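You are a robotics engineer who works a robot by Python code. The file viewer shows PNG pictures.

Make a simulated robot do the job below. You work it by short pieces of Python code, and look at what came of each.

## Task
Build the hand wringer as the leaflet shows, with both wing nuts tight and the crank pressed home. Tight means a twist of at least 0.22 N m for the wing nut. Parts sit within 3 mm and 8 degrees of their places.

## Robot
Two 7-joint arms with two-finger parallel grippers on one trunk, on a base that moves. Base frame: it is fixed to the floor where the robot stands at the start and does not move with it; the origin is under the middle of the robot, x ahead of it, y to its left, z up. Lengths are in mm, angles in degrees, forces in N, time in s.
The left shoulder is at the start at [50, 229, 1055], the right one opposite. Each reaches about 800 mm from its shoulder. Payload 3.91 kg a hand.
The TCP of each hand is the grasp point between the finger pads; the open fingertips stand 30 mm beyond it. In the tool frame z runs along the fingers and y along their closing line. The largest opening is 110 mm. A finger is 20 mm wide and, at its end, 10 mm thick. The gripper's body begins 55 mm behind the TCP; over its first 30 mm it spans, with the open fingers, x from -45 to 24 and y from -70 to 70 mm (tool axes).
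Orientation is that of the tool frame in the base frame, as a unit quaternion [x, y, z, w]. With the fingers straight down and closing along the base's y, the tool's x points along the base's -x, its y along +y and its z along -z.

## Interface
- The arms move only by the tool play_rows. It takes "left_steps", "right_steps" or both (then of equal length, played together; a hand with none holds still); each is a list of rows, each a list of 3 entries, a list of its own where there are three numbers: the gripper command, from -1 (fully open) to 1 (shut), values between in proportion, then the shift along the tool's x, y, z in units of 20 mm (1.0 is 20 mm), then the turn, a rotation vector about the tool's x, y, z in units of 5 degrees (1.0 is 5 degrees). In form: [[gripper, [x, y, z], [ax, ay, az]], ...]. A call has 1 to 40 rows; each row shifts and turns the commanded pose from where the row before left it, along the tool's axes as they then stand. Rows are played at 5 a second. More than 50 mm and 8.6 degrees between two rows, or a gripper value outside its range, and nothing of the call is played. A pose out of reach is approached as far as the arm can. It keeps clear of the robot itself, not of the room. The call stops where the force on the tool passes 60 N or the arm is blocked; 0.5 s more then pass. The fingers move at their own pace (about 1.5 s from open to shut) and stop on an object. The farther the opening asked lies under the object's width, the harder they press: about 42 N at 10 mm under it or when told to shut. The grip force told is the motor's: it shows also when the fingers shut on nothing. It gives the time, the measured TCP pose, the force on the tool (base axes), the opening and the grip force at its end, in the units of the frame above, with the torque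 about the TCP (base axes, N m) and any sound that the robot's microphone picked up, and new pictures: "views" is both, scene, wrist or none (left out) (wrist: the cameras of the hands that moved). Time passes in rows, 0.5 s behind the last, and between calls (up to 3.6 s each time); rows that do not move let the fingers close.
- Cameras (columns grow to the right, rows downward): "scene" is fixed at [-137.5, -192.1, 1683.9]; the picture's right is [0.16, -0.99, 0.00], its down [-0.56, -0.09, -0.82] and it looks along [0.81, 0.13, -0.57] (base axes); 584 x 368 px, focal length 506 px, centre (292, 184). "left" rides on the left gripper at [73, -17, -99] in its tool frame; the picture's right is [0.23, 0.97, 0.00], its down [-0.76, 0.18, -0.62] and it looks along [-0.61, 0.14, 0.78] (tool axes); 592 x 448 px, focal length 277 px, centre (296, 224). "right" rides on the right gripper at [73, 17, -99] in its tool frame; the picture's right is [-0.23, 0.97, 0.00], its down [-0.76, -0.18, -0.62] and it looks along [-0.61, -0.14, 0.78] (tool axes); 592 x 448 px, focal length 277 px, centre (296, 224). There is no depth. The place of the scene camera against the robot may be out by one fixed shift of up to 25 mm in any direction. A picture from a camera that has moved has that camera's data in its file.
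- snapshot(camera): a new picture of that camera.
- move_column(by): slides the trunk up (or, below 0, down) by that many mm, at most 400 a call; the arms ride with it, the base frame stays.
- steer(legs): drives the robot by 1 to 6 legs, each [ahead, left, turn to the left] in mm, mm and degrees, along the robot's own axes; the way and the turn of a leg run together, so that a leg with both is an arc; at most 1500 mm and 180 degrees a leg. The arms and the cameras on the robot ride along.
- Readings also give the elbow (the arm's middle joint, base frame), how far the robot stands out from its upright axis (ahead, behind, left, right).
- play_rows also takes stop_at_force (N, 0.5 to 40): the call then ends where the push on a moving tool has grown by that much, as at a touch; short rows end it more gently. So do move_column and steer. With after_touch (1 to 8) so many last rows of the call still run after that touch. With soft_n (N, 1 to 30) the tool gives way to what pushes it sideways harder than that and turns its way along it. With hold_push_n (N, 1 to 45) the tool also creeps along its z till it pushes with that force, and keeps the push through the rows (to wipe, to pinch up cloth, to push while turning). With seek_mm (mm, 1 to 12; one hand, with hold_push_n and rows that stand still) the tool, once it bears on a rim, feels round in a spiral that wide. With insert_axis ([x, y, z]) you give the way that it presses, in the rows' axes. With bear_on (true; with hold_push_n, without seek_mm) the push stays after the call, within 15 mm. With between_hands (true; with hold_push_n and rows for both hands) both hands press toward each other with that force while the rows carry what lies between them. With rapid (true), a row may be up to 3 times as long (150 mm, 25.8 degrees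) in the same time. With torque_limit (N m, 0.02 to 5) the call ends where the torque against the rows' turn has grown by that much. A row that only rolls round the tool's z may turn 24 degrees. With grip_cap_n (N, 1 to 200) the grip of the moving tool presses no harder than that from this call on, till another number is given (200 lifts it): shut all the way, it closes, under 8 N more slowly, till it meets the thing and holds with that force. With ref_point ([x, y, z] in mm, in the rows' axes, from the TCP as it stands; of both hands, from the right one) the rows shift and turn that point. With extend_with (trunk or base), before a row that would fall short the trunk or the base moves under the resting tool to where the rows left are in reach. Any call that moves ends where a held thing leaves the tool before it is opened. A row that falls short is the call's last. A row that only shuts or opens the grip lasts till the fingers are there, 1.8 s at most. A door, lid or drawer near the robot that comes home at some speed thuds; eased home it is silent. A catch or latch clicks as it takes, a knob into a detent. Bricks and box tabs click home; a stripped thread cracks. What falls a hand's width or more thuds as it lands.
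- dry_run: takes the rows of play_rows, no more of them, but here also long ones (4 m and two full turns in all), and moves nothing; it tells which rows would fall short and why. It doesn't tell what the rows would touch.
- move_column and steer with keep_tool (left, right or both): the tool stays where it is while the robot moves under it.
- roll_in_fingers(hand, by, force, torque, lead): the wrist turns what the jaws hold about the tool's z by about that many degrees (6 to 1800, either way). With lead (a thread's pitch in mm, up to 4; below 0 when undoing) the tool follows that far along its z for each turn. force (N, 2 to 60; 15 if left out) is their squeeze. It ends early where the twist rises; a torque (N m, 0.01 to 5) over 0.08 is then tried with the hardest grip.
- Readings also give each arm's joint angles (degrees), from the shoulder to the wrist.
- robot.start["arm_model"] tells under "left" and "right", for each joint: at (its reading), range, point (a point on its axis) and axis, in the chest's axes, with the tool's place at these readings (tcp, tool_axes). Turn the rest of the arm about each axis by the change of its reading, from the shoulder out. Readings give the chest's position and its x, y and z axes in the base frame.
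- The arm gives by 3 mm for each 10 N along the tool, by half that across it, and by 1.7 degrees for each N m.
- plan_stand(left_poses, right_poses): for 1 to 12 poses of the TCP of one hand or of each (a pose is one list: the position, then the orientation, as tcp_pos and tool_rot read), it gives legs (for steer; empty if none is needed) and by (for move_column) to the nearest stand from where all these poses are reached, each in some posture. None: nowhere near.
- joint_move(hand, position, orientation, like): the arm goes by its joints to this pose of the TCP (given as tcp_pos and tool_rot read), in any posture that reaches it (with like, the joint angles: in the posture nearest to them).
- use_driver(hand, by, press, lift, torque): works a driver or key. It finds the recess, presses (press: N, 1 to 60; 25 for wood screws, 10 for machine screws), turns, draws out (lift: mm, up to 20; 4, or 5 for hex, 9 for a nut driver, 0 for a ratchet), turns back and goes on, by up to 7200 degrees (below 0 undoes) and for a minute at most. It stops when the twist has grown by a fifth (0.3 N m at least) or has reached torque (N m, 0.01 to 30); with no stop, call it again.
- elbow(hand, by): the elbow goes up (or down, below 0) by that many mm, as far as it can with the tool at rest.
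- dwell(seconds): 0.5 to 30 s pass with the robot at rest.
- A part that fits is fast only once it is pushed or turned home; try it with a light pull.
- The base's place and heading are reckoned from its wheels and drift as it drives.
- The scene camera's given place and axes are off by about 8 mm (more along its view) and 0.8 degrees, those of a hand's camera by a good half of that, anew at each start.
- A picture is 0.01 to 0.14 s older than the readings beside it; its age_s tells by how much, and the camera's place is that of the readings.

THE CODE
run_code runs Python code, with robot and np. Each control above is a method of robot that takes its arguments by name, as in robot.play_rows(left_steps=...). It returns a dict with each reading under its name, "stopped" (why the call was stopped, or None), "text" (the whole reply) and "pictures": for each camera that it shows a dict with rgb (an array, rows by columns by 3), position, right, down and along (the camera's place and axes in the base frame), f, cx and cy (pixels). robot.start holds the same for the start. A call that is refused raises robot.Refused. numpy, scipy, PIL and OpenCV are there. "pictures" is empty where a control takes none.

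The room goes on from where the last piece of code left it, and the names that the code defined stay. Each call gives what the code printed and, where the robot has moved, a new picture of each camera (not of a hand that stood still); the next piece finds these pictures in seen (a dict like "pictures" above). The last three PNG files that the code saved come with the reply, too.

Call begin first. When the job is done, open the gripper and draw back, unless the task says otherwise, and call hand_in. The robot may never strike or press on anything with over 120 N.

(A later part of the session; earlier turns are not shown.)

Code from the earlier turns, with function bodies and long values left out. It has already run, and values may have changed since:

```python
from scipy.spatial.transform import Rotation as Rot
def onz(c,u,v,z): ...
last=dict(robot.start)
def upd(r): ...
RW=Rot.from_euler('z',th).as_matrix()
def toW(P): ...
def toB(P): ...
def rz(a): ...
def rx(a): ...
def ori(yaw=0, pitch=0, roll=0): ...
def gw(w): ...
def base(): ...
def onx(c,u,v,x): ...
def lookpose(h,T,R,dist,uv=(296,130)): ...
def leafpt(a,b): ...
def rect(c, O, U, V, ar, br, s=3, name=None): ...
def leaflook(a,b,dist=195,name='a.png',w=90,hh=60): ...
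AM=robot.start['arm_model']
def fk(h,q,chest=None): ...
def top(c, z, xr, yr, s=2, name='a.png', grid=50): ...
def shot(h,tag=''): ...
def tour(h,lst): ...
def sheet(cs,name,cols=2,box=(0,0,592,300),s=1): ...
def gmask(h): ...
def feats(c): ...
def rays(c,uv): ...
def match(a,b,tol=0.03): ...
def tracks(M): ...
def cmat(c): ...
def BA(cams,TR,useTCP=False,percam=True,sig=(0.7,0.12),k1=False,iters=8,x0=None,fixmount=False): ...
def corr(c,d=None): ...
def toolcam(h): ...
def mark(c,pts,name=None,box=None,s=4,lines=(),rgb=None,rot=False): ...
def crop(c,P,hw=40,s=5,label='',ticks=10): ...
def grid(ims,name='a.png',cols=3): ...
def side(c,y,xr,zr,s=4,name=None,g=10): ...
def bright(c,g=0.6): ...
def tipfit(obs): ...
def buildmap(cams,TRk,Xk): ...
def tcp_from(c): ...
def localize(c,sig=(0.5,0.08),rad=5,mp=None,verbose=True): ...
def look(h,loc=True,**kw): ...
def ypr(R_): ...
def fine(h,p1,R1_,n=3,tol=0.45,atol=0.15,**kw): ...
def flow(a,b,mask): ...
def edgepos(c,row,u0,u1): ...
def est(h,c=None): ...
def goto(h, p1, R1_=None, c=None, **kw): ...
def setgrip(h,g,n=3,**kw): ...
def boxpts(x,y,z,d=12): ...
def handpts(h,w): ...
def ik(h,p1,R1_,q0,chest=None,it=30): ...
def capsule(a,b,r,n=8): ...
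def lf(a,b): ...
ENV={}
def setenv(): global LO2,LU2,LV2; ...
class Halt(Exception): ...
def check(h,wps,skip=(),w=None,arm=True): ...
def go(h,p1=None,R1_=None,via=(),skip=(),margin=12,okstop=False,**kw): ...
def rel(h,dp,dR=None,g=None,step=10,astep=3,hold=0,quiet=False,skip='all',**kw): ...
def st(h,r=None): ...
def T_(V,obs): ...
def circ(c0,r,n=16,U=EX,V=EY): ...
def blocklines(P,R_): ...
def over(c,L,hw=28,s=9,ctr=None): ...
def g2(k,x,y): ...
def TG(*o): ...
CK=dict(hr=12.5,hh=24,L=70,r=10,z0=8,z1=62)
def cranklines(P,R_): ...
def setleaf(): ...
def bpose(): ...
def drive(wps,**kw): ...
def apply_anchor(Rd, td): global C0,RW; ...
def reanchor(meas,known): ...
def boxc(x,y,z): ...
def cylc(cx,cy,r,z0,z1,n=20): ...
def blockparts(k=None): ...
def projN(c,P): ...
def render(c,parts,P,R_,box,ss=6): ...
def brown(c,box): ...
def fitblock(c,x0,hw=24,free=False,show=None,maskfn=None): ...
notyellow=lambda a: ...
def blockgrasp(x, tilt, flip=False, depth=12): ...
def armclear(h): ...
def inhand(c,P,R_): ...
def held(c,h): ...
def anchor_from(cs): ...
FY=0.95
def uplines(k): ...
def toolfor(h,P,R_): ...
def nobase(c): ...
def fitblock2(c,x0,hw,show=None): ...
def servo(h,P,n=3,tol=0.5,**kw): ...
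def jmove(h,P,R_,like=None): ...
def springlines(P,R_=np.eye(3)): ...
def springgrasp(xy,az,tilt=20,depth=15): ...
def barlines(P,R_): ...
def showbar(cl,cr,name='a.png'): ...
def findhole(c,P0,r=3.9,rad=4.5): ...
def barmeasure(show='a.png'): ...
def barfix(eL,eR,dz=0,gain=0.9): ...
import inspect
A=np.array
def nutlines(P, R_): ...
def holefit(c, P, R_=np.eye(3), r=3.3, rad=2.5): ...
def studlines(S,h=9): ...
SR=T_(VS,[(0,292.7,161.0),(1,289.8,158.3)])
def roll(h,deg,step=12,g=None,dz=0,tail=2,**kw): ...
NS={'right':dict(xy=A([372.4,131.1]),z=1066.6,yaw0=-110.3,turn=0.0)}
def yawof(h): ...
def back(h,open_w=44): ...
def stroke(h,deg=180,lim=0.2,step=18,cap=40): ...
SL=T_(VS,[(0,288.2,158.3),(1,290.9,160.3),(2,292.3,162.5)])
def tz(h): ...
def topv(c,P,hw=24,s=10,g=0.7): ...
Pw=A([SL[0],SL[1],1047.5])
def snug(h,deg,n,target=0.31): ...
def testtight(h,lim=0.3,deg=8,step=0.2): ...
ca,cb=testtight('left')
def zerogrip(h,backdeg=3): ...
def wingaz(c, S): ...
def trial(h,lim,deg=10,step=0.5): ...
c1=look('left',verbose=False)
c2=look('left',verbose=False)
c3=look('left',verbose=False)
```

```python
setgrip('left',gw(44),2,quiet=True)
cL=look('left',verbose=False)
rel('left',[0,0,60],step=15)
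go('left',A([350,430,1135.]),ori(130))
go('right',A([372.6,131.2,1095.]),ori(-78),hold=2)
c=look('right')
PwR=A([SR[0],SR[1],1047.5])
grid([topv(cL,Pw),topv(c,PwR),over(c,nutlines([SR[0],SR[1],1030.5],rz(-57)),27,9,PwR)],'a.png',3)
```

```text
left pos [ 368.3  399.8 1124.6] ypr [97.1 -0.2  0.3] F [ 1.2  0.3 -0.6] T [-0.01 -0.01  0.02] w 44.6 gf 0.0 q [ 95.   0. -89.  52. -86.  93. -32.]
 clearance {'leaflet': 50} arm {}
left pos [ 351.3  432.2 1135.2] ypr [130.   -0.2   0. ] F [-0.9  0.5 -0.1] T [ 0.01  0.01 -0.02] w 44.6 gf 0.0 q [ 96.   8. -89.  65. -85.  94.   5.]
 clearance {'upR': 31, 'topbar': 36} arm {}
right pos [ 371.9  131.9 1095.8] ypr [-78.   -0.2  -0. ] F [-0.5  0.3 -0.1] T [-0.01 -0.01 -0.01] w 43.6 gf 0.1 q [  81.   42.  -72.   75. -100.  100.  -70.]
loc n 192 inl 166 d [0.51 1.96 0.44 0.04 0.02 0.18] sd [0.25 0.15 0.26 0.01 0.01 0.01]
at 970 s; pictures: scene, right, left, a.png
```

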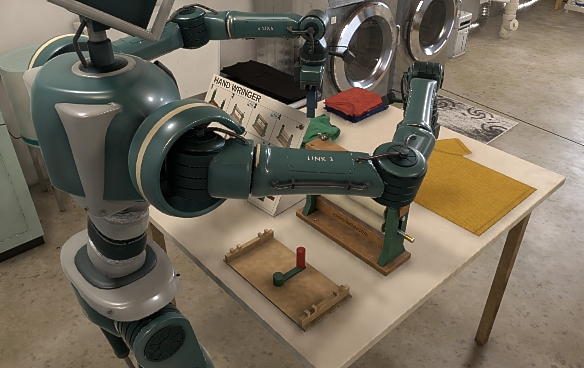

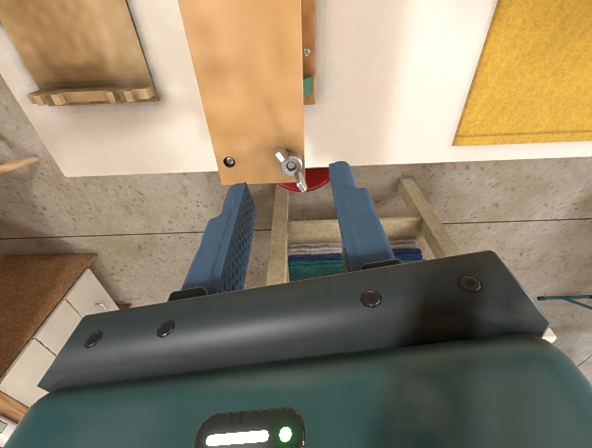

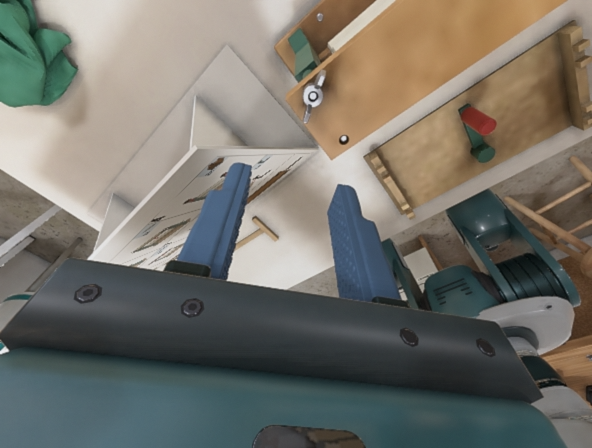

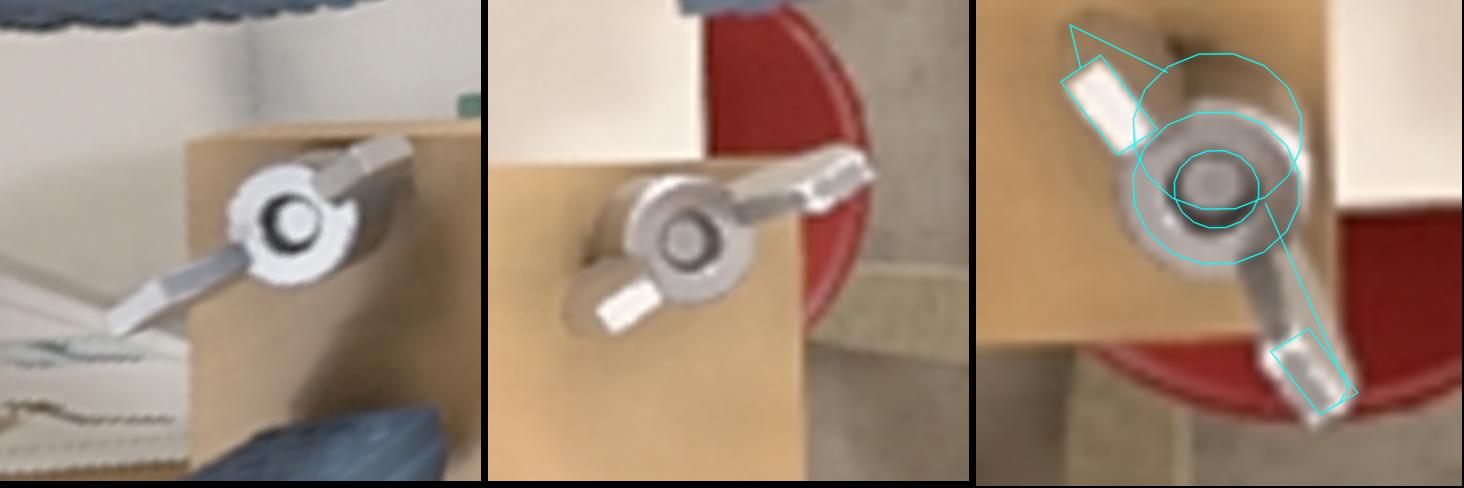

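```python
go('right',A([372.6,131.2,1064.0]),ori(-77),step=6,hold=2,skip='all',stop_at_force=6)
NS['right'].update(yaw0=-77.0,turn=0.0,z=1063.0)
print(back('right'))
setgrip('right',gw(18),1,quiet=True);setgrip('right',1,4,grip_cap_n=200)
cs=[look('right',verbose=False)]
for i in range(4):
    t=zerogrip('right') if i else [tz('right')];y0=yawof('right')
    r=roll('right',36,step=0.9,tail=0,quiet=True,torque_limit=0.34)
    print('T0',t,'dy %.1f'%((y0-yawof('right')+180)%360-180),'yaw %.1f'%yawof('right'),'Tz',tz('right'),'F',last['right_force'],last['right_width'],r['stopped'] or 'NO STOP',[l for l in r['text'].split('\n') if 'sound' in l or 'hear' in l])
    cs.append(look('right',verbose=False))
    if r['stopped']: break
grid([topv(c,PwR,s=8) for c in cs],'a.png',3)
```

```text
right pos [ 373.1  129.  1063.5] ypr [-77.1   0.3   0.2] F [0.2 0.1 0.2] T [-0.03 -0.01  0.01] w 43.6 gf 0.0 q [  78.   42.  -73.   75. -101.   96.  -71.]
[-0.86 -0.73 -2.  ]
right pos [ 371.6  130.4 1061.2] ypr [-76.9  -0.1  -0.1] F [ 0.5 -0.9  0.7] T [-0.   -0.01  0.  ] w 12.3 gf 42.4 q [  78.   42.  -73.   75. -101.   96.  -71.]
T0 [0.0] dy 35.5 yaw -112.4 Tz 0.23 F [-2.6, 0.5, 0.1] 12.3 NO STOP []
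T0 [0.01, -0.01, 0.0] dy 35.6 yaw -145.3 Tz 0.3 F [-0.3, 1.3, 0.4] 12.4 NO STOP []
T0 [-0.02, 0.0, 0.01] dy 5.3 yaw -148.3 Tz -0.01 F [0.1, 0.5, 0.1] 12.5 stopped in row 8 (right hand): the torque grew by the amount asked; the commanded pose is now the measured one []
at 1013 s; pictures: scene, right, a.png
```

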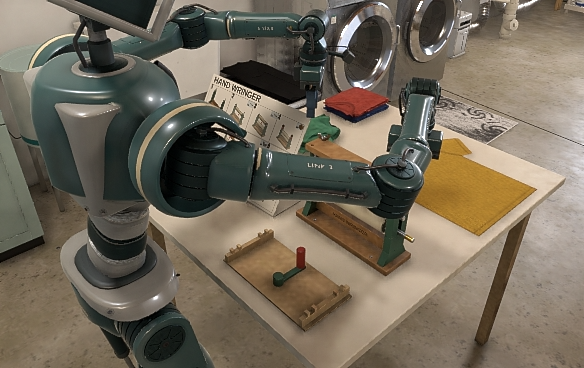

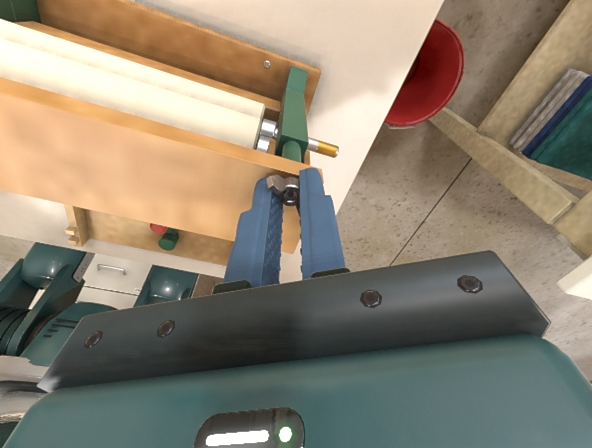

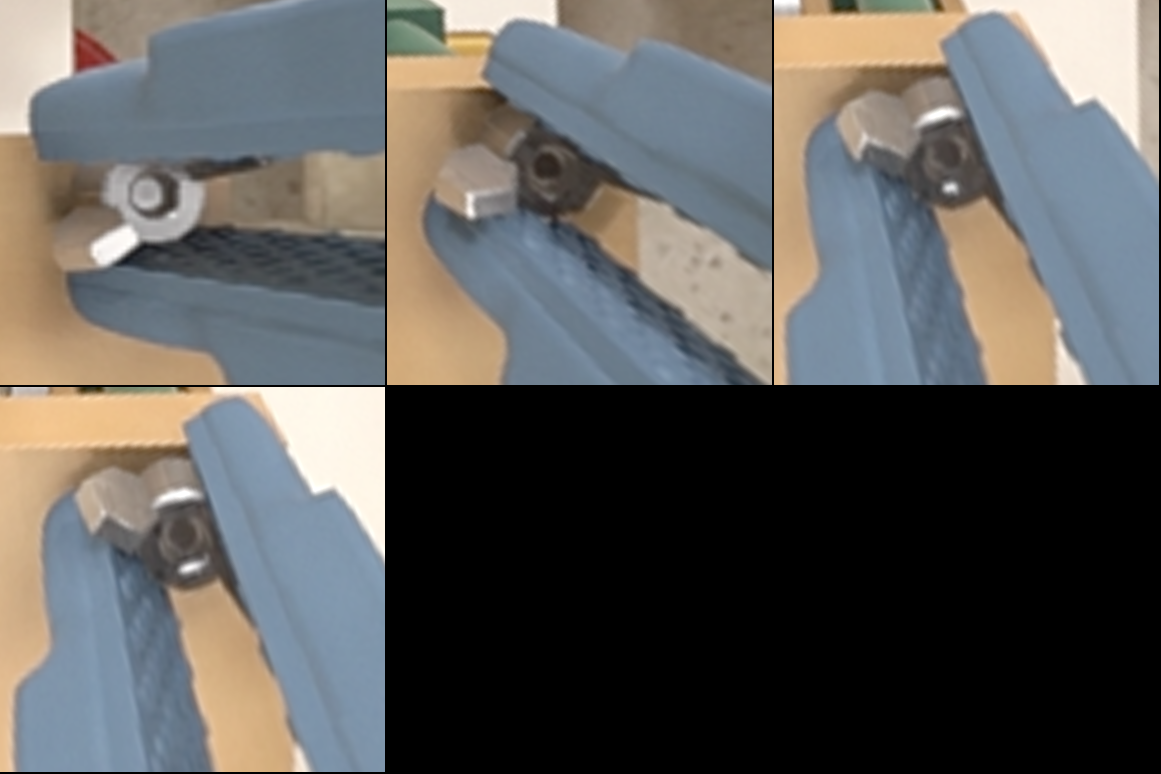

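```python
r=trial('right',0.36,deg=16,step=0.5);c1=look('right',verbose=False)
r=trial('right',0.28,deg=8,step=0.4);c2=look('right',verbose=False)
setgrip('right',gw(44),2,quiet=True);c3=look('right',verbose=False)
grid([topv(c,PwR,s=8) for c in (c1,c2,c3)],'a.png',3)
```

```text
right lim 0.36 T0 [0.05, 0.04, 0.02] dy 14.0 yaw -159.0 Tz 0.07 F [-0.7, -0.6, -0.2] 12.5 stopped in row 30 (right hand): the torque grew by the amount asked; the commanded pose is now the measured one []
right lim 0.28 T0 [-0.03, 0.03, 0.03] dy 6.0 yaw -162.0 Tz -0.02 F [0.9, -0.6, 0.2] 12.5 stopped in row 17 (right hand): the torque grew by the amount asked; the commanded pose is now the measured one []
at 1038 s; pictures: scene, right, a.png
```

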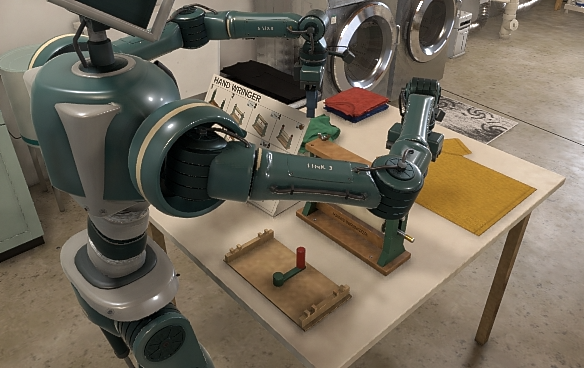

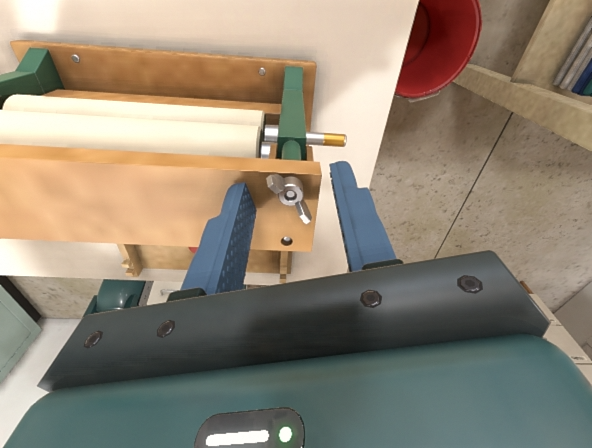

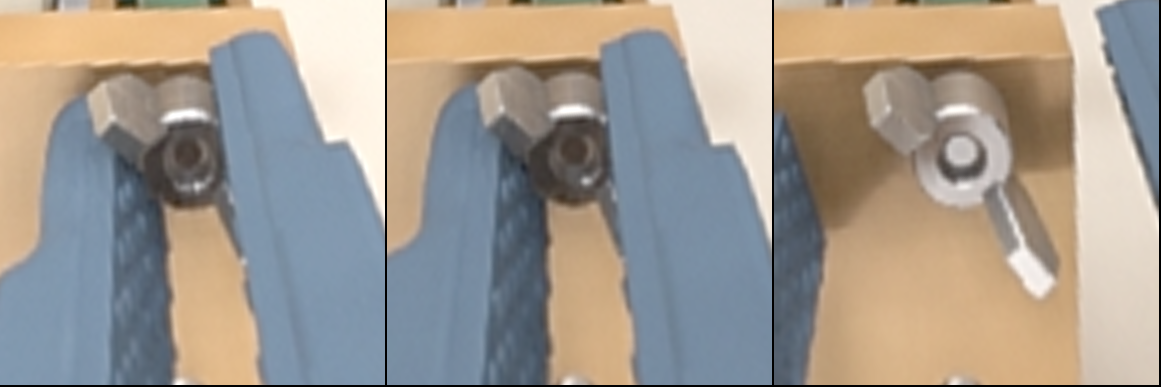

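```python
cR_end=c3
rel('right',[0,0,55],step=15)
VSh=[c3,look('right')]
go('right',A([365,75,1120.]),ori(-162))
VSh.append(look('right'))
go('left',A([368.5,401.3,1095.]),ori(99),hold=2,skip=('upL',))
c=look('left');g0=topv(c,Pw)
go('left',A([368.5,401.3,1065.]),ori(99),step=6,hold=2,skip='all',stop_at_force=6)
NS['left'].update(yaw0=99.0,turn=0.0,z=1064.0)
print(back('left'))
setgrip('left',gw(18),1,quiet=True);setgrip('left',1,4)
c1=look('left',verbose=False)
r=trial('left',0.33,deg=16,step=0.8);c2=look('left',verbose=False)
grid([g0,topv(c1,Pw),topv(c2,Pw)],'a.png',3)
```

```text
right pos [ 371.7  131.  1117.2] ypr [-162.     0.1   -0.1] F [-0.4 -0.4 -0.1] T [0.02 0.   0.01] w 44.2 gf 0.1 q [  81.   41.  -67.   75. -102.  105.   14.]
loc n 126 inl 93 d [ 0.7   0.4   0.18 -0.04 -0.03  0.12] sd [0.26 0.38 0.36 0.02 0.02 0.02]
 clearance {'upR': 50, 'topbar': 59} arm {}
right pos [ 365.9   74.6 1120.8] ypr [-162.     0.2   -0.2] F [-0.4  0.6 -0.4] T [-0.01 -0.03  0.01] w 44.2 gf 0.2 q [  80.   47.  -66.   74. -101.  104.    8.]
loc n 110 inl 82 d [ 0.46  0.24  0.28  0.09 -0.02  0.06] sd [0.3  0.41 0.42 0.02 0.02 0.02]
 clearance {'leaflet': 43, 'topbar': 36} arm {}
left pos [ 369.3  400.5 1095.5] ypr [98.8  0.2  0.1] F [ 0.3 -0.   0. ] T [0.01 0.01 0.  ] w 44.6 gf 0.2 q [ 92.   0. -91.  53. -88.  91. -30.]
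loc n 58 inl 31 d [-0.27 -0.13 -0.01 -0.03  0.05  0.09] sd [0.28 0.34 0.2  0.05 0.03 0.03]
left pos [ 366.7  401.1 1063.6] ypr [99.3 -0.2 -0.3] F [-0.2 -0.4 -0.2] T [ 0.01 -0.01  0.  ] w 44.6 gf 0.1 q [ 90.   1. -92.  54. -89.  88. -28.]
[-0.45 -0.58 -0.  ]
left pos [ 368.2  400.8 1064. ] ypr [98.9 -0.2 -0.1] F [ 0.4 -0.5  0. ] T [-0.04  0.03  0.01] w 12.3 gf 41.6 q [ 90.   1. -92.  54. -89.  88. -29.]
left lim 0.33 T0 [0.05, 0.01, 0.02] dy 8.1 yaw 94.1 Tz 0.01 F [-0.8, -0.6, 2.9] 12.3 stopped in row 13 (left hand): the torque grew by the amount asked; the commanded pose is now the measured one []
at 1056 s; pictures: scene, right, left, a.png
```

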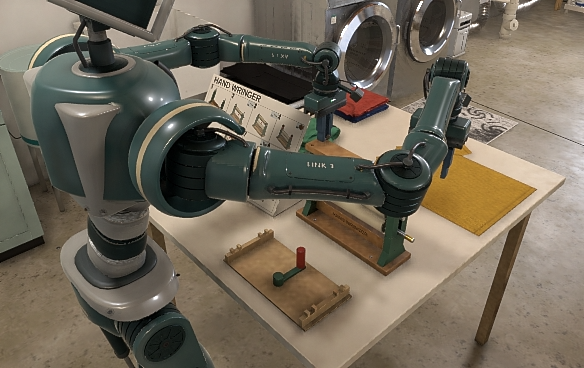

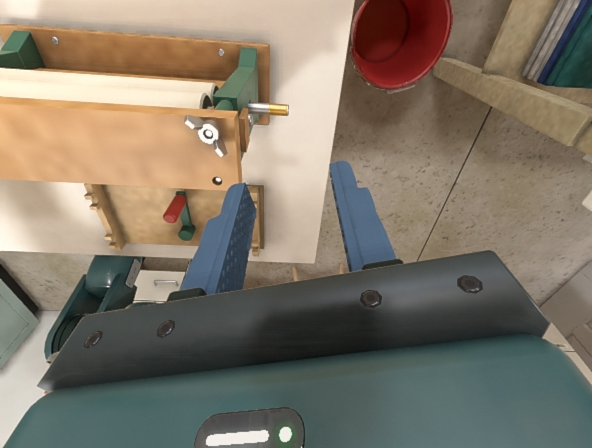

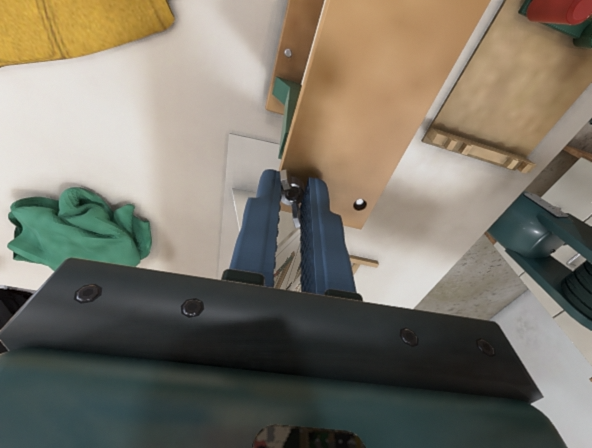

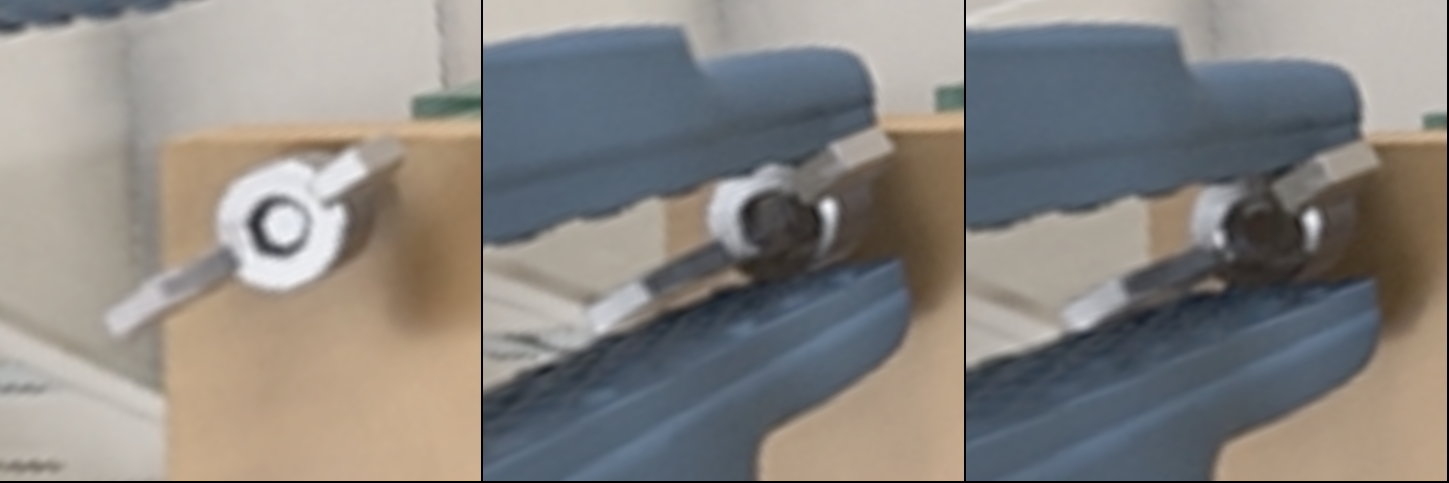

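```python
setgrip('left',gw(44),2,quiet=True)
cL_end=look('left',verbose=False)
rel('left',[0,0,65],step=15)
ENV['nuts']=np.vstack([boxpts((S[0]-17,S[0]+17),(S[1]-17,S[1]+17),(1030,1048),6) for S in (SR,SL)])
go('left',A([130,680,1060.]),ori(30),via=[(A([250,500,1140.]),ori(80))])
go('right',A([110,250,960.]),ori(-10),via=[(A([250,100,1125.]),ori(-130)),(A([170,180,1060.]),ori(-70))],g=gw(56),hold=2)
c=look('right');VC=[c]
print(CK)
Pc=A([91,259,807.]);
grid([over(c,cranklines(Pc,rz(1)),60,6)],'a.png',1)
```

```text
left pos [ 366.6  400.4 1129.9] ypr [94.1 -0.2 -0. ] F [ 0.5  0.3 -0.2] T [ 0.02 -0.03  0.  ] w 44.4 gf 0.1 q [ 95.   0. -89.  53. -86.  94. -34.]
 clearance {'nuts': 53} arm {}
left pos [ 132.6  682.5 1060.7] ypr [29.7 -0.1  0.1] F [ 0.4 -0.3  0.2] T [ 0.01 -0.   -0.02] w 44.4 gf 0.1 q [ 85.  73. -89. 133. -93.  88. -92.]
 clearance {'upR': 59, 'nuts': 44} arm {}
right pos [111.6 251.7 960.6] ypr [-10.    0.1  -0.2] F [ 0.1  0.1 -0.1] T [0.03 0.02 0.01] w 56.5 gf 0.0 q [  59.   50.  -84.  133. -117.   90.  -87.]
loc n 55 inl 48 d [-0.03  0.13 -0.12  0.03  0.    0.11] sd [0.43 0.45 0.45 0.02 0.03 0.03]
{'hr': 12.5, 'hh': np.float64(19.59771681401378), 'L': np.float64(72.910288874002), 'r': 10, 'z0': 8, 'z1': np.float64(61.90348751266049)}
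at 1067 s; pictures: scene, right, left, a.png
```

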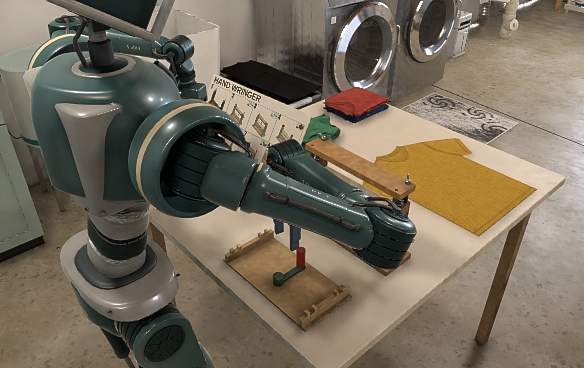

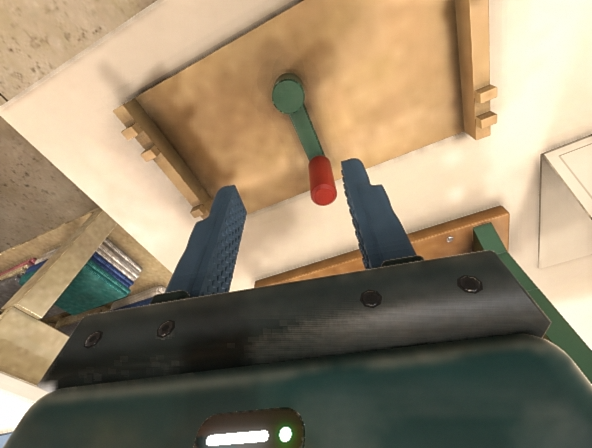

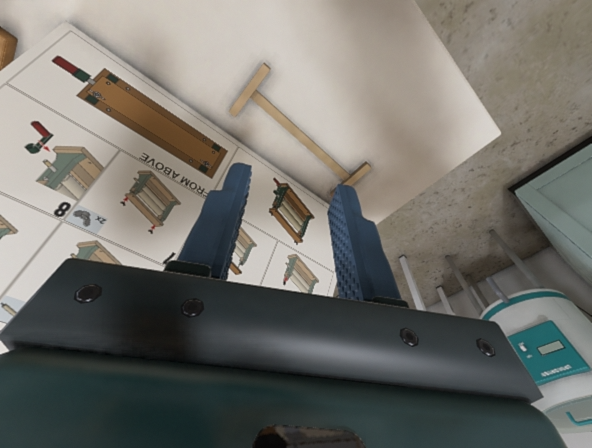

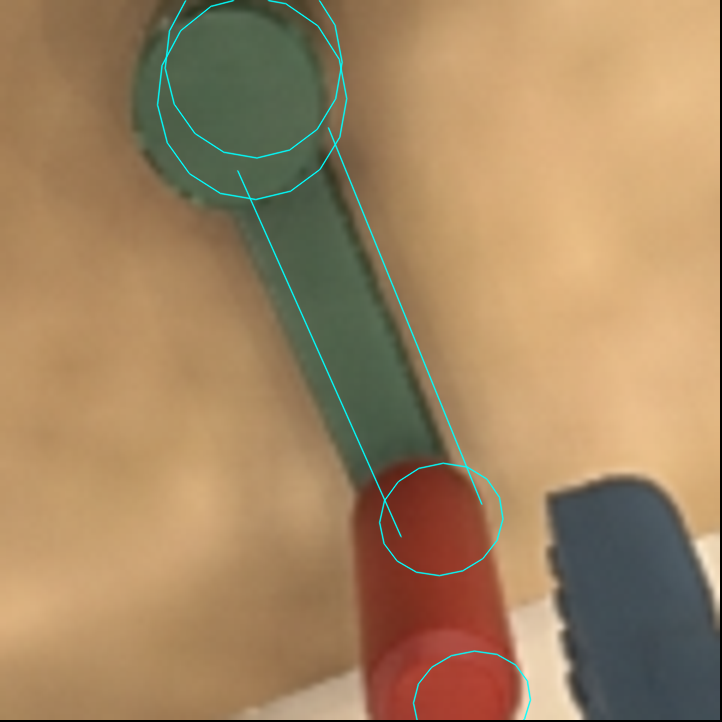

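```python
go('right',A([92,256,900.]),ori(0),hold=2,skip=('crank',));VC.append(look('right'))
go('right',A([110,256,935.]),ori(-75),hold=2);VC.append(look('right'))
T=A([241.4-0.0776*(540-450)+0.579*(905-801.5),540,905.])
Rv_=ori(0,30);pl=lookpose('left',T,Rv_,215,(296,110));print(pl)
go('left',pl,Rv_,g=gw(90),hold=2)
cl=look('left')
Un=A([-0.0776,1,0]);Un/=np.linalg.norm(Un);Vn=A([0.579,0,1.]);Vn-=Un*(Vn@Un);Vn/=np.linalg.norm(Vn)
rect(bright(cl,0.85),T,Un,Vn,(150,-85),(85,-115),5,'b.png')
grid([crop(bright(c,0.8),A([120,256,830.]),80,4) for c in VC],'a.png',2)
```

```text
clearance {'cradle': 28} arm {}
right pos [ 91.1 255.  899.4] ypr [-0.1 -0.1  0.4] F [ 0.2 -0.5 -0.1] T [-0.    0.04  0.  ] w 56.5 gf 0.1 q [  53.   49.  -91.  130. -128.   83.  -96.]
loc n 9 inl 4 d [ 0.07 -0.1   0.02 -0.05 -0.03  0.04] sd [0.48 0.49 0.49 0.03 0.05 0.06]
 clearance {'cradle': 31, 'crank': 26} arm {}
right pos [108.4 255.  935.1] ypr [-74.7   0.    0.3] F [ 0.7  0.4 -0.2] T [-0.   -0.01  0.  ] w 56.5 gf 0.1 q [  46.   48.  -76.  131. -124.   94.  -26.]
loc n 78 inl 69 d [ 0.02 -0.19 -0.02 -0.03 -0.05  0.11] sd [0.47 0.48 0.49 0.04 0.03 0.04]
[ 253.02  543.35 1005.13]
 clearance {'leaflet': 53} arm {}
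left pos [ 254.6  543.6 1001.8] ypr [ 0.2 30.1 -0.1] F [ 0.4 -0.6  0.4] T [-0.03  0.03 -0.01] w 89.8 gf 0.0 q [  80.   42. -100.  122. -135.   77.  -93.]
loc n 66 inl 43 d [-0.96 -0.27 -0.35  0.    0.05  0.06] sd [0.2  0.21 0.22 0.03 0.06 0.04]
at 1073 s; pictures: scene, right, left, b.png, a.png
```

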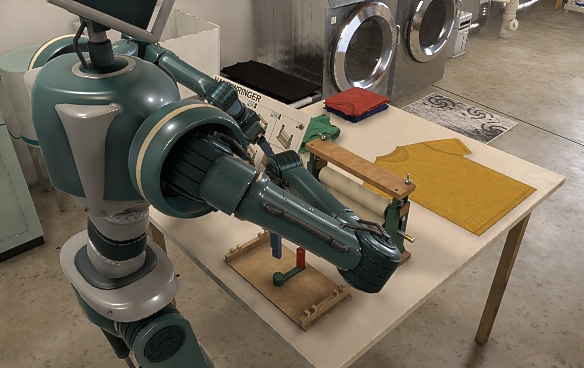

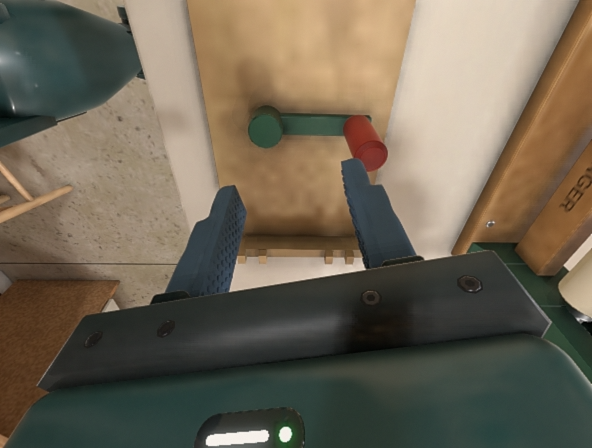

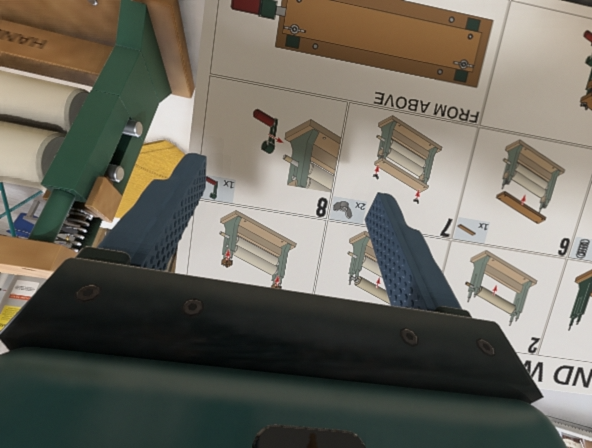

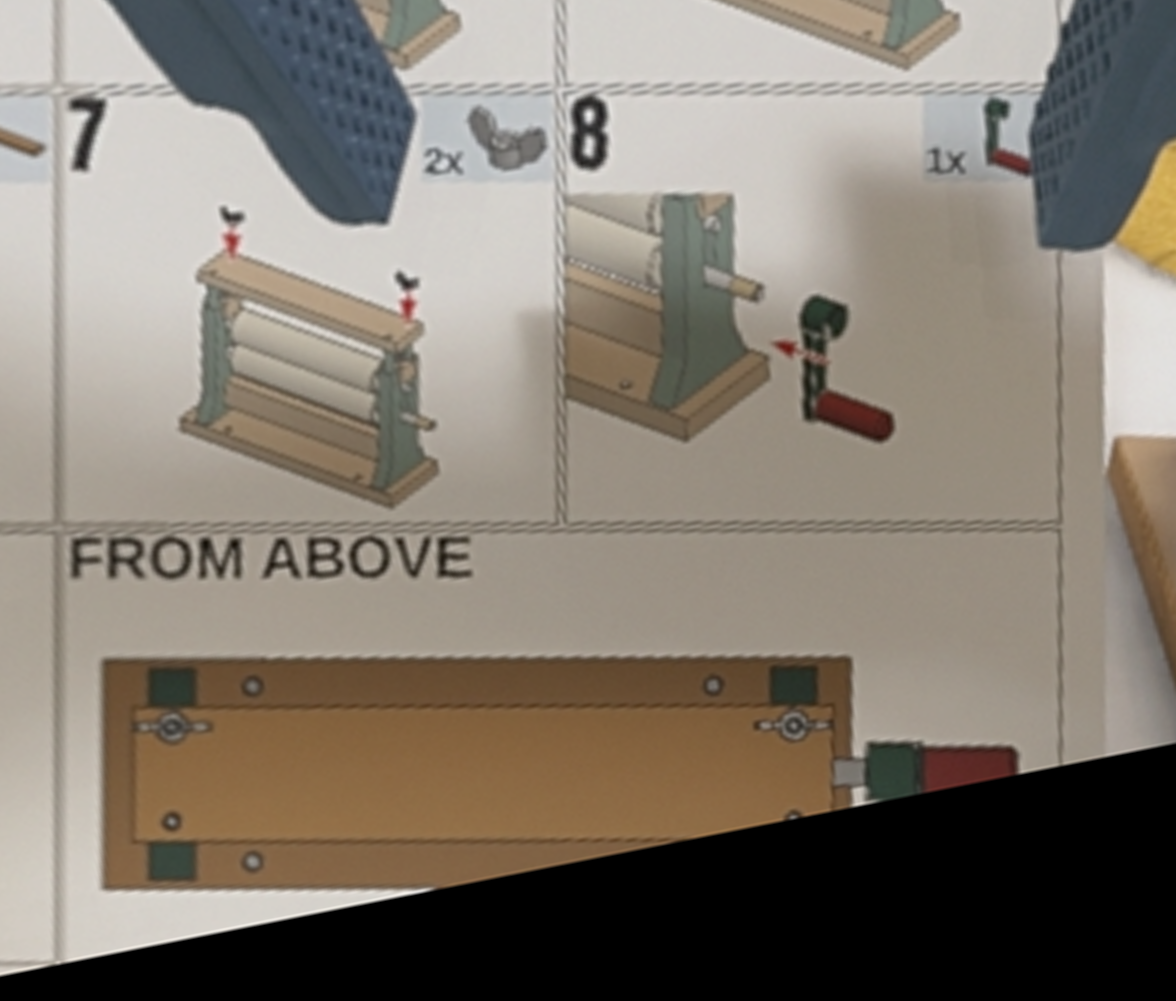

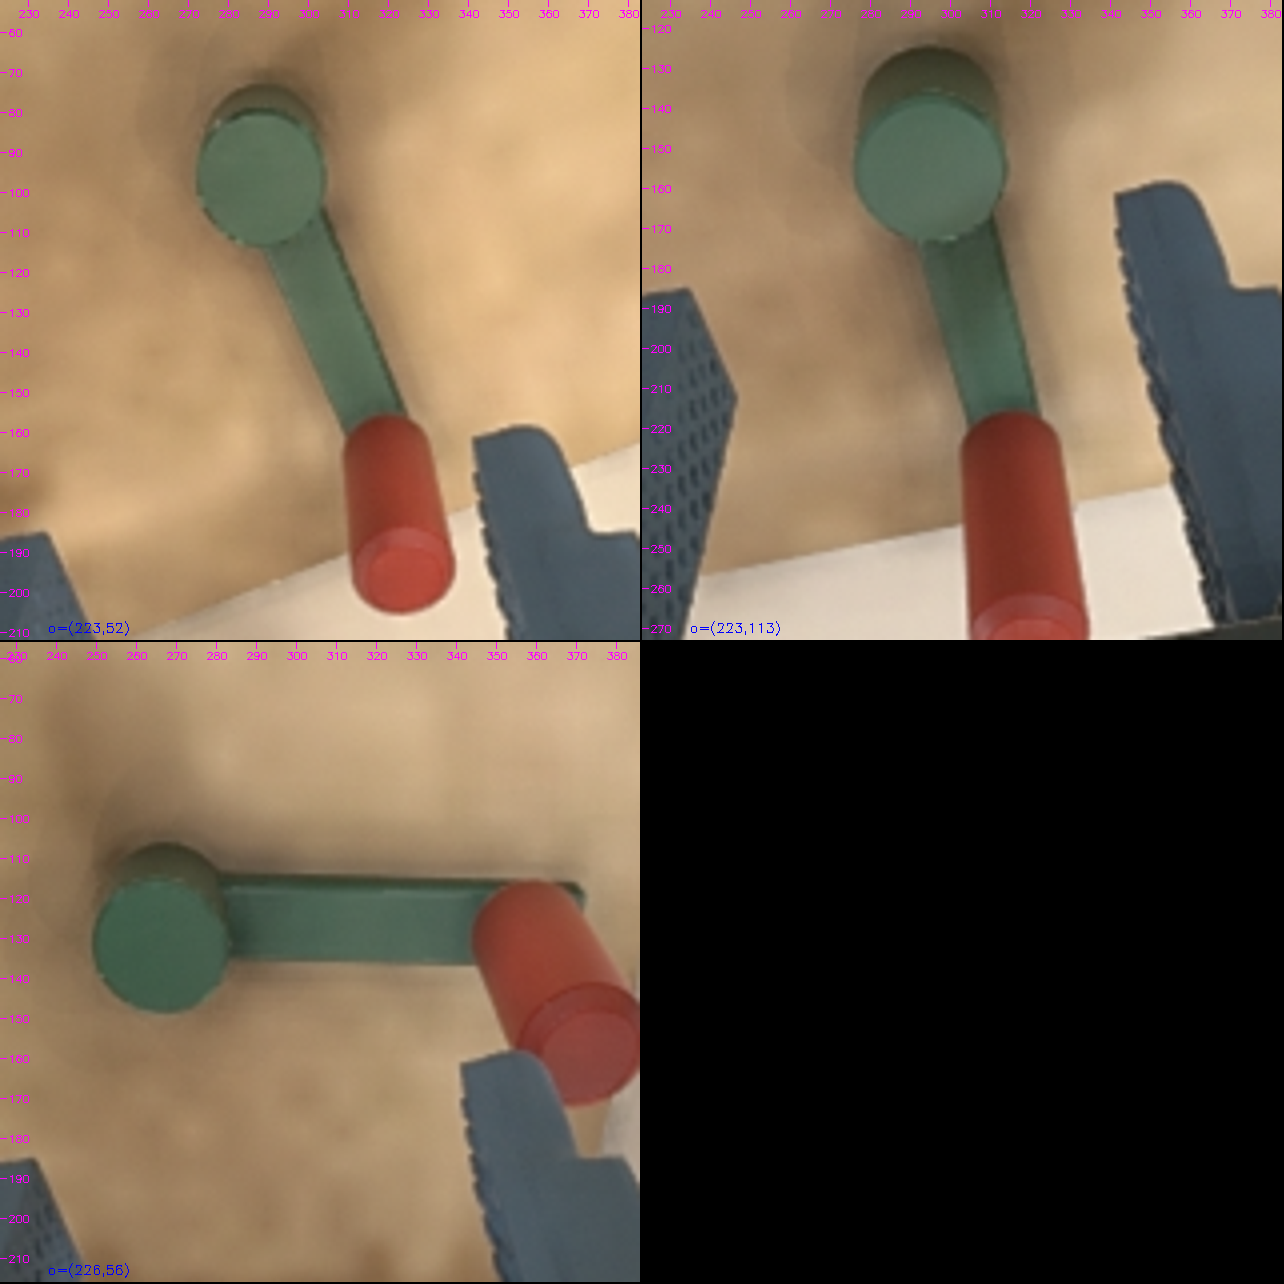

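```python
Ht=T_(VC,[(0,288.3,96.2),(1,294.7,154.0),(2,266.0,131.4)])
Kt=T_(VC,[(0,323.7,196.3),(2,373,158.3)])
d=Kt-Ht;azc=np.degrees(np.arctan2(d[1],d[0]));print(azc,np.hypot(*d[:2]))
CK.update(hh=23.5,L=np.hypot(*d[:2]),z1=Kt[2]-(Ht[2]-23.5),r=11)
Pc=Ht-[0,0,23.5];print(Pc,CK)
grid([over(c,cranklines(Pc,rz(azc)),80,4) for c in VC],'a.png',3)
go('left',A([130,680,1060.]),ori(30),via=[(A([200,580,1040.]),ori(10,15))],g=gw(60))
# tool for pressing: z along the frame's +Y, x up
ey=rz(FY)@A([0,1.,0]);ez=A([0,0,1.]);Rins=np.c_[ez,np.cross(ey,ez),ey];print(Rins,np.linalg.det(Rins))
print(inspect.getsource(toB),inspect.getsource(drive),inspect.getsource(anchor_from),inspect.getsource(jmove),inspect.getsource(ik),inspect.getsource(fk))
print(robot.start['arm_model']['right'])
```

```text
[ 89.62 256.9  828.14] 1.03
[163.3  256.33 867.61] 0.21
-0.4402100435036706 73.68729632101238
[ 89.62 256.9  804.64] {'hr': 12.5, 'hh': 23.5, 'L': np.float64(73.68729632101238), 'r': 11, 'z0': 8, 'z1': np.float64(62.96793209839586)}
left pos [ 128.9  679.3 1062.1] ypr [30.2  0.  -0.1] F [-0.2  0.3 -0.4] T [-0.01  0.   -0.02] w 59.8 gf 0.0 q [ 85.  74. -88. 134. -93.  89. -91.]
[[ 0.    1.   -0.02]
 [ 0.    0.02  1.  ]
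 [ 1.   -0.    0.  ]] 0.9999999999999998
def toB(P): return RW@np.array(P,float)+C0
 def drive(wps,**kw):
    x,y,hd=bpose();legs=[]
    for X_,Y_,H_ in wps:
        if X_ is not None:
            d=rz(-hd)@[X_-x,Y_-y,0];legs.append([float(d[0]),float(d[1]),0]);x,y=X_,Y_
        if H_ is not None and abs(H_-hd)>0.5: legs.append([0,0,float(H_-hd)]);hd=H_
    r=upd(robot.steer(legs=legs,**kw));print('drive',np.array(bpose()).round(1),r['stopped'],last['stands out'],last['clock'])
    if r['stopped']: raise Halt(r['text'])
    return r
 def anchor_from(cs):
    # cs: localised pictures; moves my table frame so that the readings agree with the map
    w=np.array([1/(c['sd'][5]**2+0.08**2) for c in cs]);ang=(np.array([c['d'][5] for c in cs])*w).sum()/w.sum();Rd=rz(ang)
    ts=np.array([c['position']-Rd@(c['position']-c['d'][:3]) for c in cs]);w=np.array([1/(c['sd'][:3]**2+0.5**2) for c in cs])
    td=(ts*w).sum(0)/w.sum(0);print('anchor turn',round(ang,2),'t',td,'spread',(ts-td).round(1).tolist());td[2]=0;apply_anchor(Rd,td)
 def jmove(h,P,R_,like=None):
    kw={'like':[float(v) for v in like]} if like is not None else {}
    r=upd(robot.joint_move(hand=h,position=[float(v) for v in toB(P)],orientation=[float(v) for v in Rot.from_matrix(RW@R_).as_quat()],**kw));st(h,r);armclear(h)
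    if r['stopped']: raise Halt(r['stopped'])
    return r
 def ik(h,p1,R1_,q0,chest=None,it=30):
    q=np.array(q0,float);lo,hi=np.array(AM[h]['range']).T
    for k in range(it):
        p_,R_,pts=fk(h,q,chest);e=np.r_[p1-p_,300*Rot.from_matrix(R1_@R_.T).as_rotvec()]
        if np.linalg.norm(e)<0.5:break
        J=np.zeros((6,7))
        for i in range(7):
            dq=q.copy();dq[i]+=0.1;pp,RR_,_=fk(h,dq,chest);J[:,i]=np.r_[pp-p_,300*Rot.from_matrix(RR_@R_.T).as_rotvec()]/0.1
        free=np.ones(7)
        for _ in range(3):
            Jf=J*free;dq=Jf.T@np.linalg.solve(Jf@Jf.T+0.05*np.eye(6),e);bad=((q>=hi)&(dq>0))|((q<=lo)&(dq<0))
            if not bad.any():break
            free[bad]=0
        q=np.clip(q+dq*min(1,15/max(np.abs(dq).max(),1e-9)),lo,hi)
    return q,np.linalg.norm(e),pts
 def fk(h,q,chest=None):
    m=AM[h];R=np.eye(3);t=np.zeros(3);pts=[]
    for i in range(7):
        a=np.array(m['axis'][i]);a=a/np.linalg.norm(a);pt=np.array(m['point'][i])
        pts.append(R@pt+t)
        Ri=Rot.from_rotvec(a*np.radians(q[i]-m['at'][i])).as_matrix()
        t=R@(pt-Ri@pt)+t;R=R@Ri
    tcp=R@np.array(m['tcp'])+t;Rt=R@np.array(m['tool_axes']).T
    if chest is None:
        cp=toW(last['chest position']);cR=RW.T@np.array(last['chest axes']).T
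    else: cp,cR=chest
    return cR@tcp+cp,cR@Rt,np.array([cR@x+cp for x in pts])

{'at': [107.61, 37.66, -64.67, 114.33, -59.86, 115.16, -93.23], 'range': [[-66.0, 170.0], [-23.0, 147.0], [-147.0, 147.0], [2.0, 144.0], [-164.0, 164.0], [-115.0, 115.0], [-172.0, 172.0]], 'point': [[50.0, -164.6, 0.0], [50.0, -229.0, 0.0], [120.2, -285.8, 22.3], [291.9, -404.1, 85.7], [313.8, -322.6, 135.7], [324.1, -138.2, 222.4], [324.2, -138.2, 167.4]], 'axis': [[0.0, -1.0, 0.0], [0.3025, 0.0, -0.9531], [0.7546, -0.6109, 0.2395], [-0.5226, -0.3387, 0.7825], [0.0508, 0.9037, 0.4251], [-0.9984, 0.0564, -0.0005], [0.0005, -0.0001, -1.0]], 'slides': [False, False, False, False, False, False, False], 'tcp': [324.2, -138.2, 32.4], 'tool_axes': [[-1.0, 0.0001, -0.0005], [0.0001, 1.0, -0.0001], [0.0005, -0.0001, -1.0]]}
at 1076 s; pictures: scene, left, a.png
```

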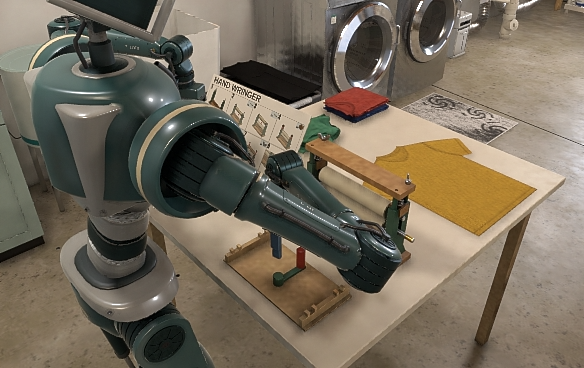

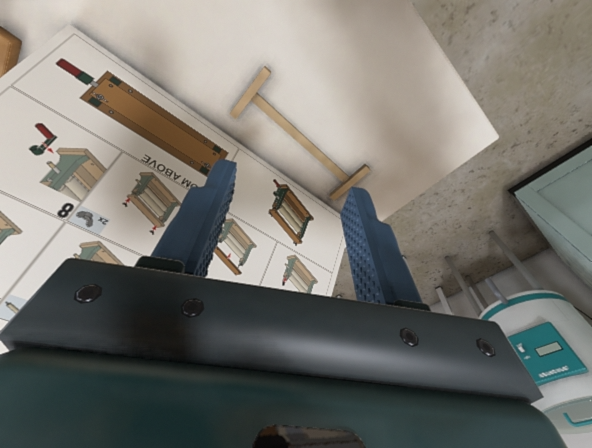

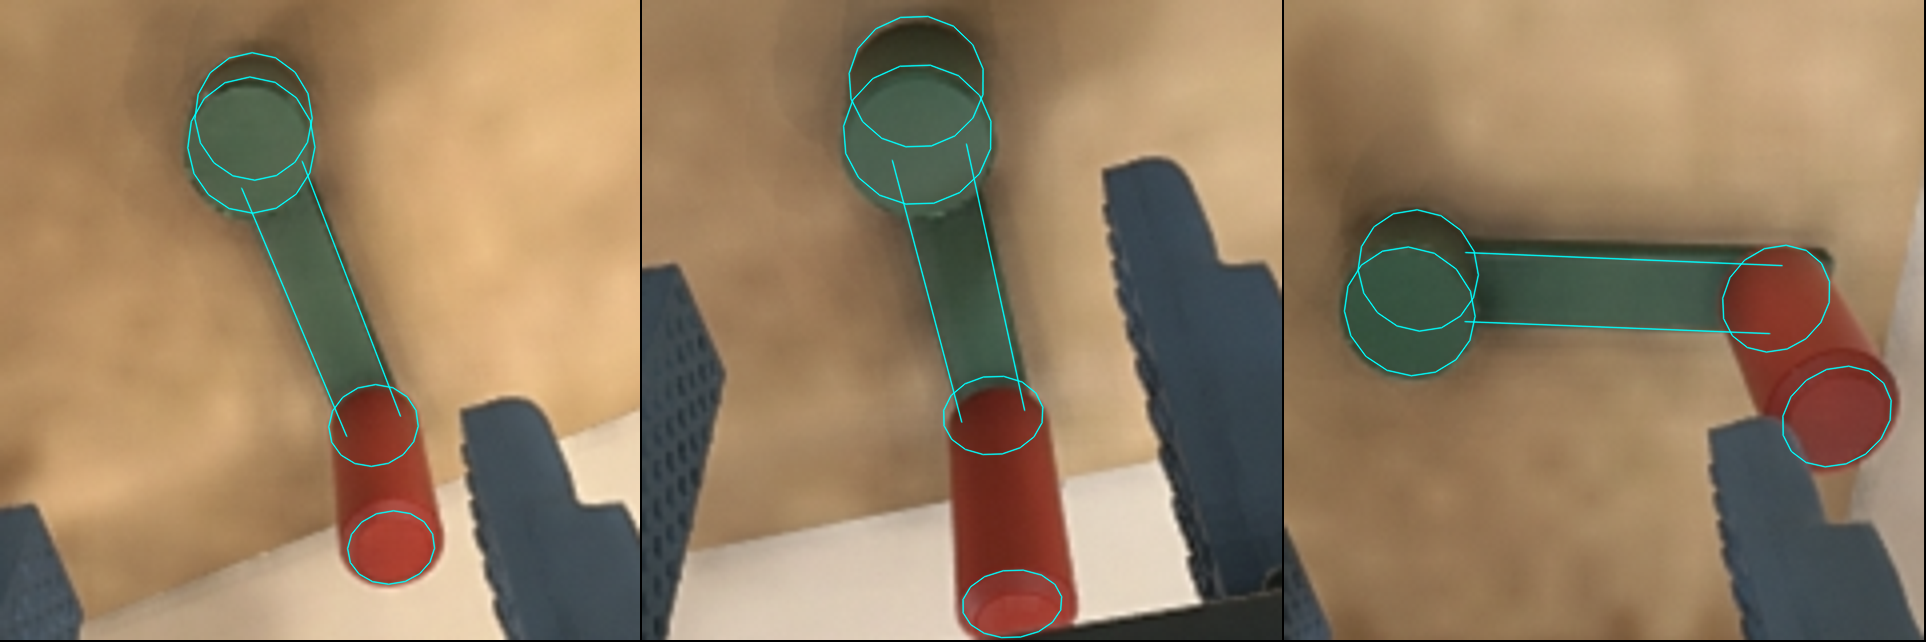

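```python
cp0=toW(last['chest position']);cR0=RW.T@np.array(last['chest axes']).T
SH=A([353.2,78,905.])
lo,hi=np.array(AM['right']['range']).T
def simpath(chest,wps,q0):
    q=np.array(q0,float);out=[];p_,R_,_=fk('right',q,chest);worst=0;mm=1e9
    for p1,R1 in wps:
        rv=Rot.from_matrix(R_.T@R1).as_rotvec();n=max(1,int(max(np.linalg.norm(p1-p_)/40,np.degrees(np.linalg.norm(rv))/12)))
        for s in np.linspace(0,1,n+1)[1:]:
            q,e,pts=ik('right',p_+(p1-p_)*s,R_@Rot.from_rotvec(rv*s).as_matrix(),q,chest,it=10);worst=max(worst,e);mm=min(mm,np.minimum(q-lo,hi-q).min())
        p_,R_=p1,R1;out.append(q.round())
    return worst,mm,out[-1],pts[3].round()
for Yb in (130,200,270):
    for cz in (1080,1170,1260):
        ch=(A([cp0[0],Yb,cz]),cR0)
        sh=A([0,Yb-404,0])
        wps=[(A([200,20,1000.]),ori(-90)),(A([330,-20,940.]),rx(60)@ori(-90)),(SH-ey*70,Rins),(SH-ey*10,Rins)]
        print(Yb,cz,simpath(ch,wps,last['right_joint angles']))
```

```text
130 1080 (np.float64(0.44021344053687506), np.float64(0.0), array([ 42.,  25., -34.,  71., -53.,  70., -82.]), array([  72., -216.,  879.]))
130 1170 (np.float64(0.42318837388392944), np.float64(1.8412684313045418), array([ 38.,  19., -31.,  56., -57.,  77., -95.]), array([  65., -183.,  947.]))
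130 1260 (np.float64(0.4523967734238346), np.float64(9.12723662033285), array([  45.,   10.,  -35.,   23.,  -54.,   86., -116.]), array([  95., -135., 1053.]))
200 1080 (np.float64(0.38432990756959534), np.float64(0.0), array([ 43.,  34., -36.,  68., -44.,  76., -86.]), array([  63., -187.,  900.]))
200 1170 (np.float64(0.48125006443714047), np.float64(4.858625656670057), array([ 40.,  27., -34.,  53., -48.,  83., -98.]), array([  63., -153.,  964.]))
200 1260 (np.float64(13.334550258672888), np.float64(5.569018878418731), array([  51.,   12.,  -39.,    8.,  -50.,   97., -123.]), array([ 115.,  -76., 1080.]))
270 1080 (np.float64(0.3518987996667716), np.float64(0.0), array([ 46.,  41., -40.,  61., -36.,  83., -91.]), array([  57., -146.,  922.]))
270 1170 (np.float64(0.476808573385342), np.float64(8.797373015548544), array([  44.,   32.,  -39.,   44.,  -41.,   91., -103.]), array([  67., -109.,  987.]))
270 1260 (np.float64(34.305042205410295), np.float64(0.0), array([  53.,   17.,  -42.,    2.,  -47.,  105., -125.]), array([  95.,  -56., 1073.]))
at 1076 s; pictures: none, as the robot has not moved
```

```python
Hc=onz(VC[1],294.7,154.0,830.5);print(Hc,onz(VC[0],288.3,96.2,830.5),onz(VC[2],266,131.4,830.5))
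Hc=A([90.0,257.2,830.5])
go('right',A([90,257.2,900.]),ori(-0.5),g=gw(46),hold=2,skip=('crank',))
c=look('right')
goto('right',A([90,257.2,838.5]),ori(-0.5),c=c,step=8,hold=2,skip=('crank','cradle','table'),stop_at_force=8)
c=look('right');print(c['tcpv'],ypr(c['Rv']))
CK.update(hh=23.5,z1=61)
grid([over(c,cranklines(Hc-[0,0,23.5],rz(-0.5)),45,7,Hc),crop(bright(c,0.8),Hc,45,7)],'a.png',2)
```

```text
[ 88.98 256.89 830.5 ] [ 89.16 256.7  830.5 ] [ 89.49 258.56 830.5 ]
 clearance {'cradle': 28} arm {}
right pos [ 89.7 259.  899.1] ypr [-0.8  0.3 -0.1] F [ 0.2  0.8 -0.2] T [-0.03 -0.03 -0.01] w 46.3 gf 0.0 q [  53.   48.  -91.  130. -128.   84.  -94.]
loc n 8 inl 6 d [ 0.07 -0.19  0.11 -0.09 -0.04  0.01] sd [0.48 0.48 0.48 0.03 0.04 0.04]
right pos [ 86.9 254.1 838.2] ypr [-0.4 -0.1  0.2] F [-0.  -0.1  0.1] T [ 0.01  0.02 -0.01] w 46.3 gf 0.2 q [  47.   46.  -95.  121. -135.   77.  -97.]
loc n 1 inl 1 d [-0.01 -0.04  0.03 -0.03  0.01 -0.  ] sd [0.48 0.49 0.49 0.05 0.06 0.07]
[ 88.28 254.32 839.  ] [-0.37 -0.22  0.15]
at 1082 s; pictures: scene, right, a.png
```

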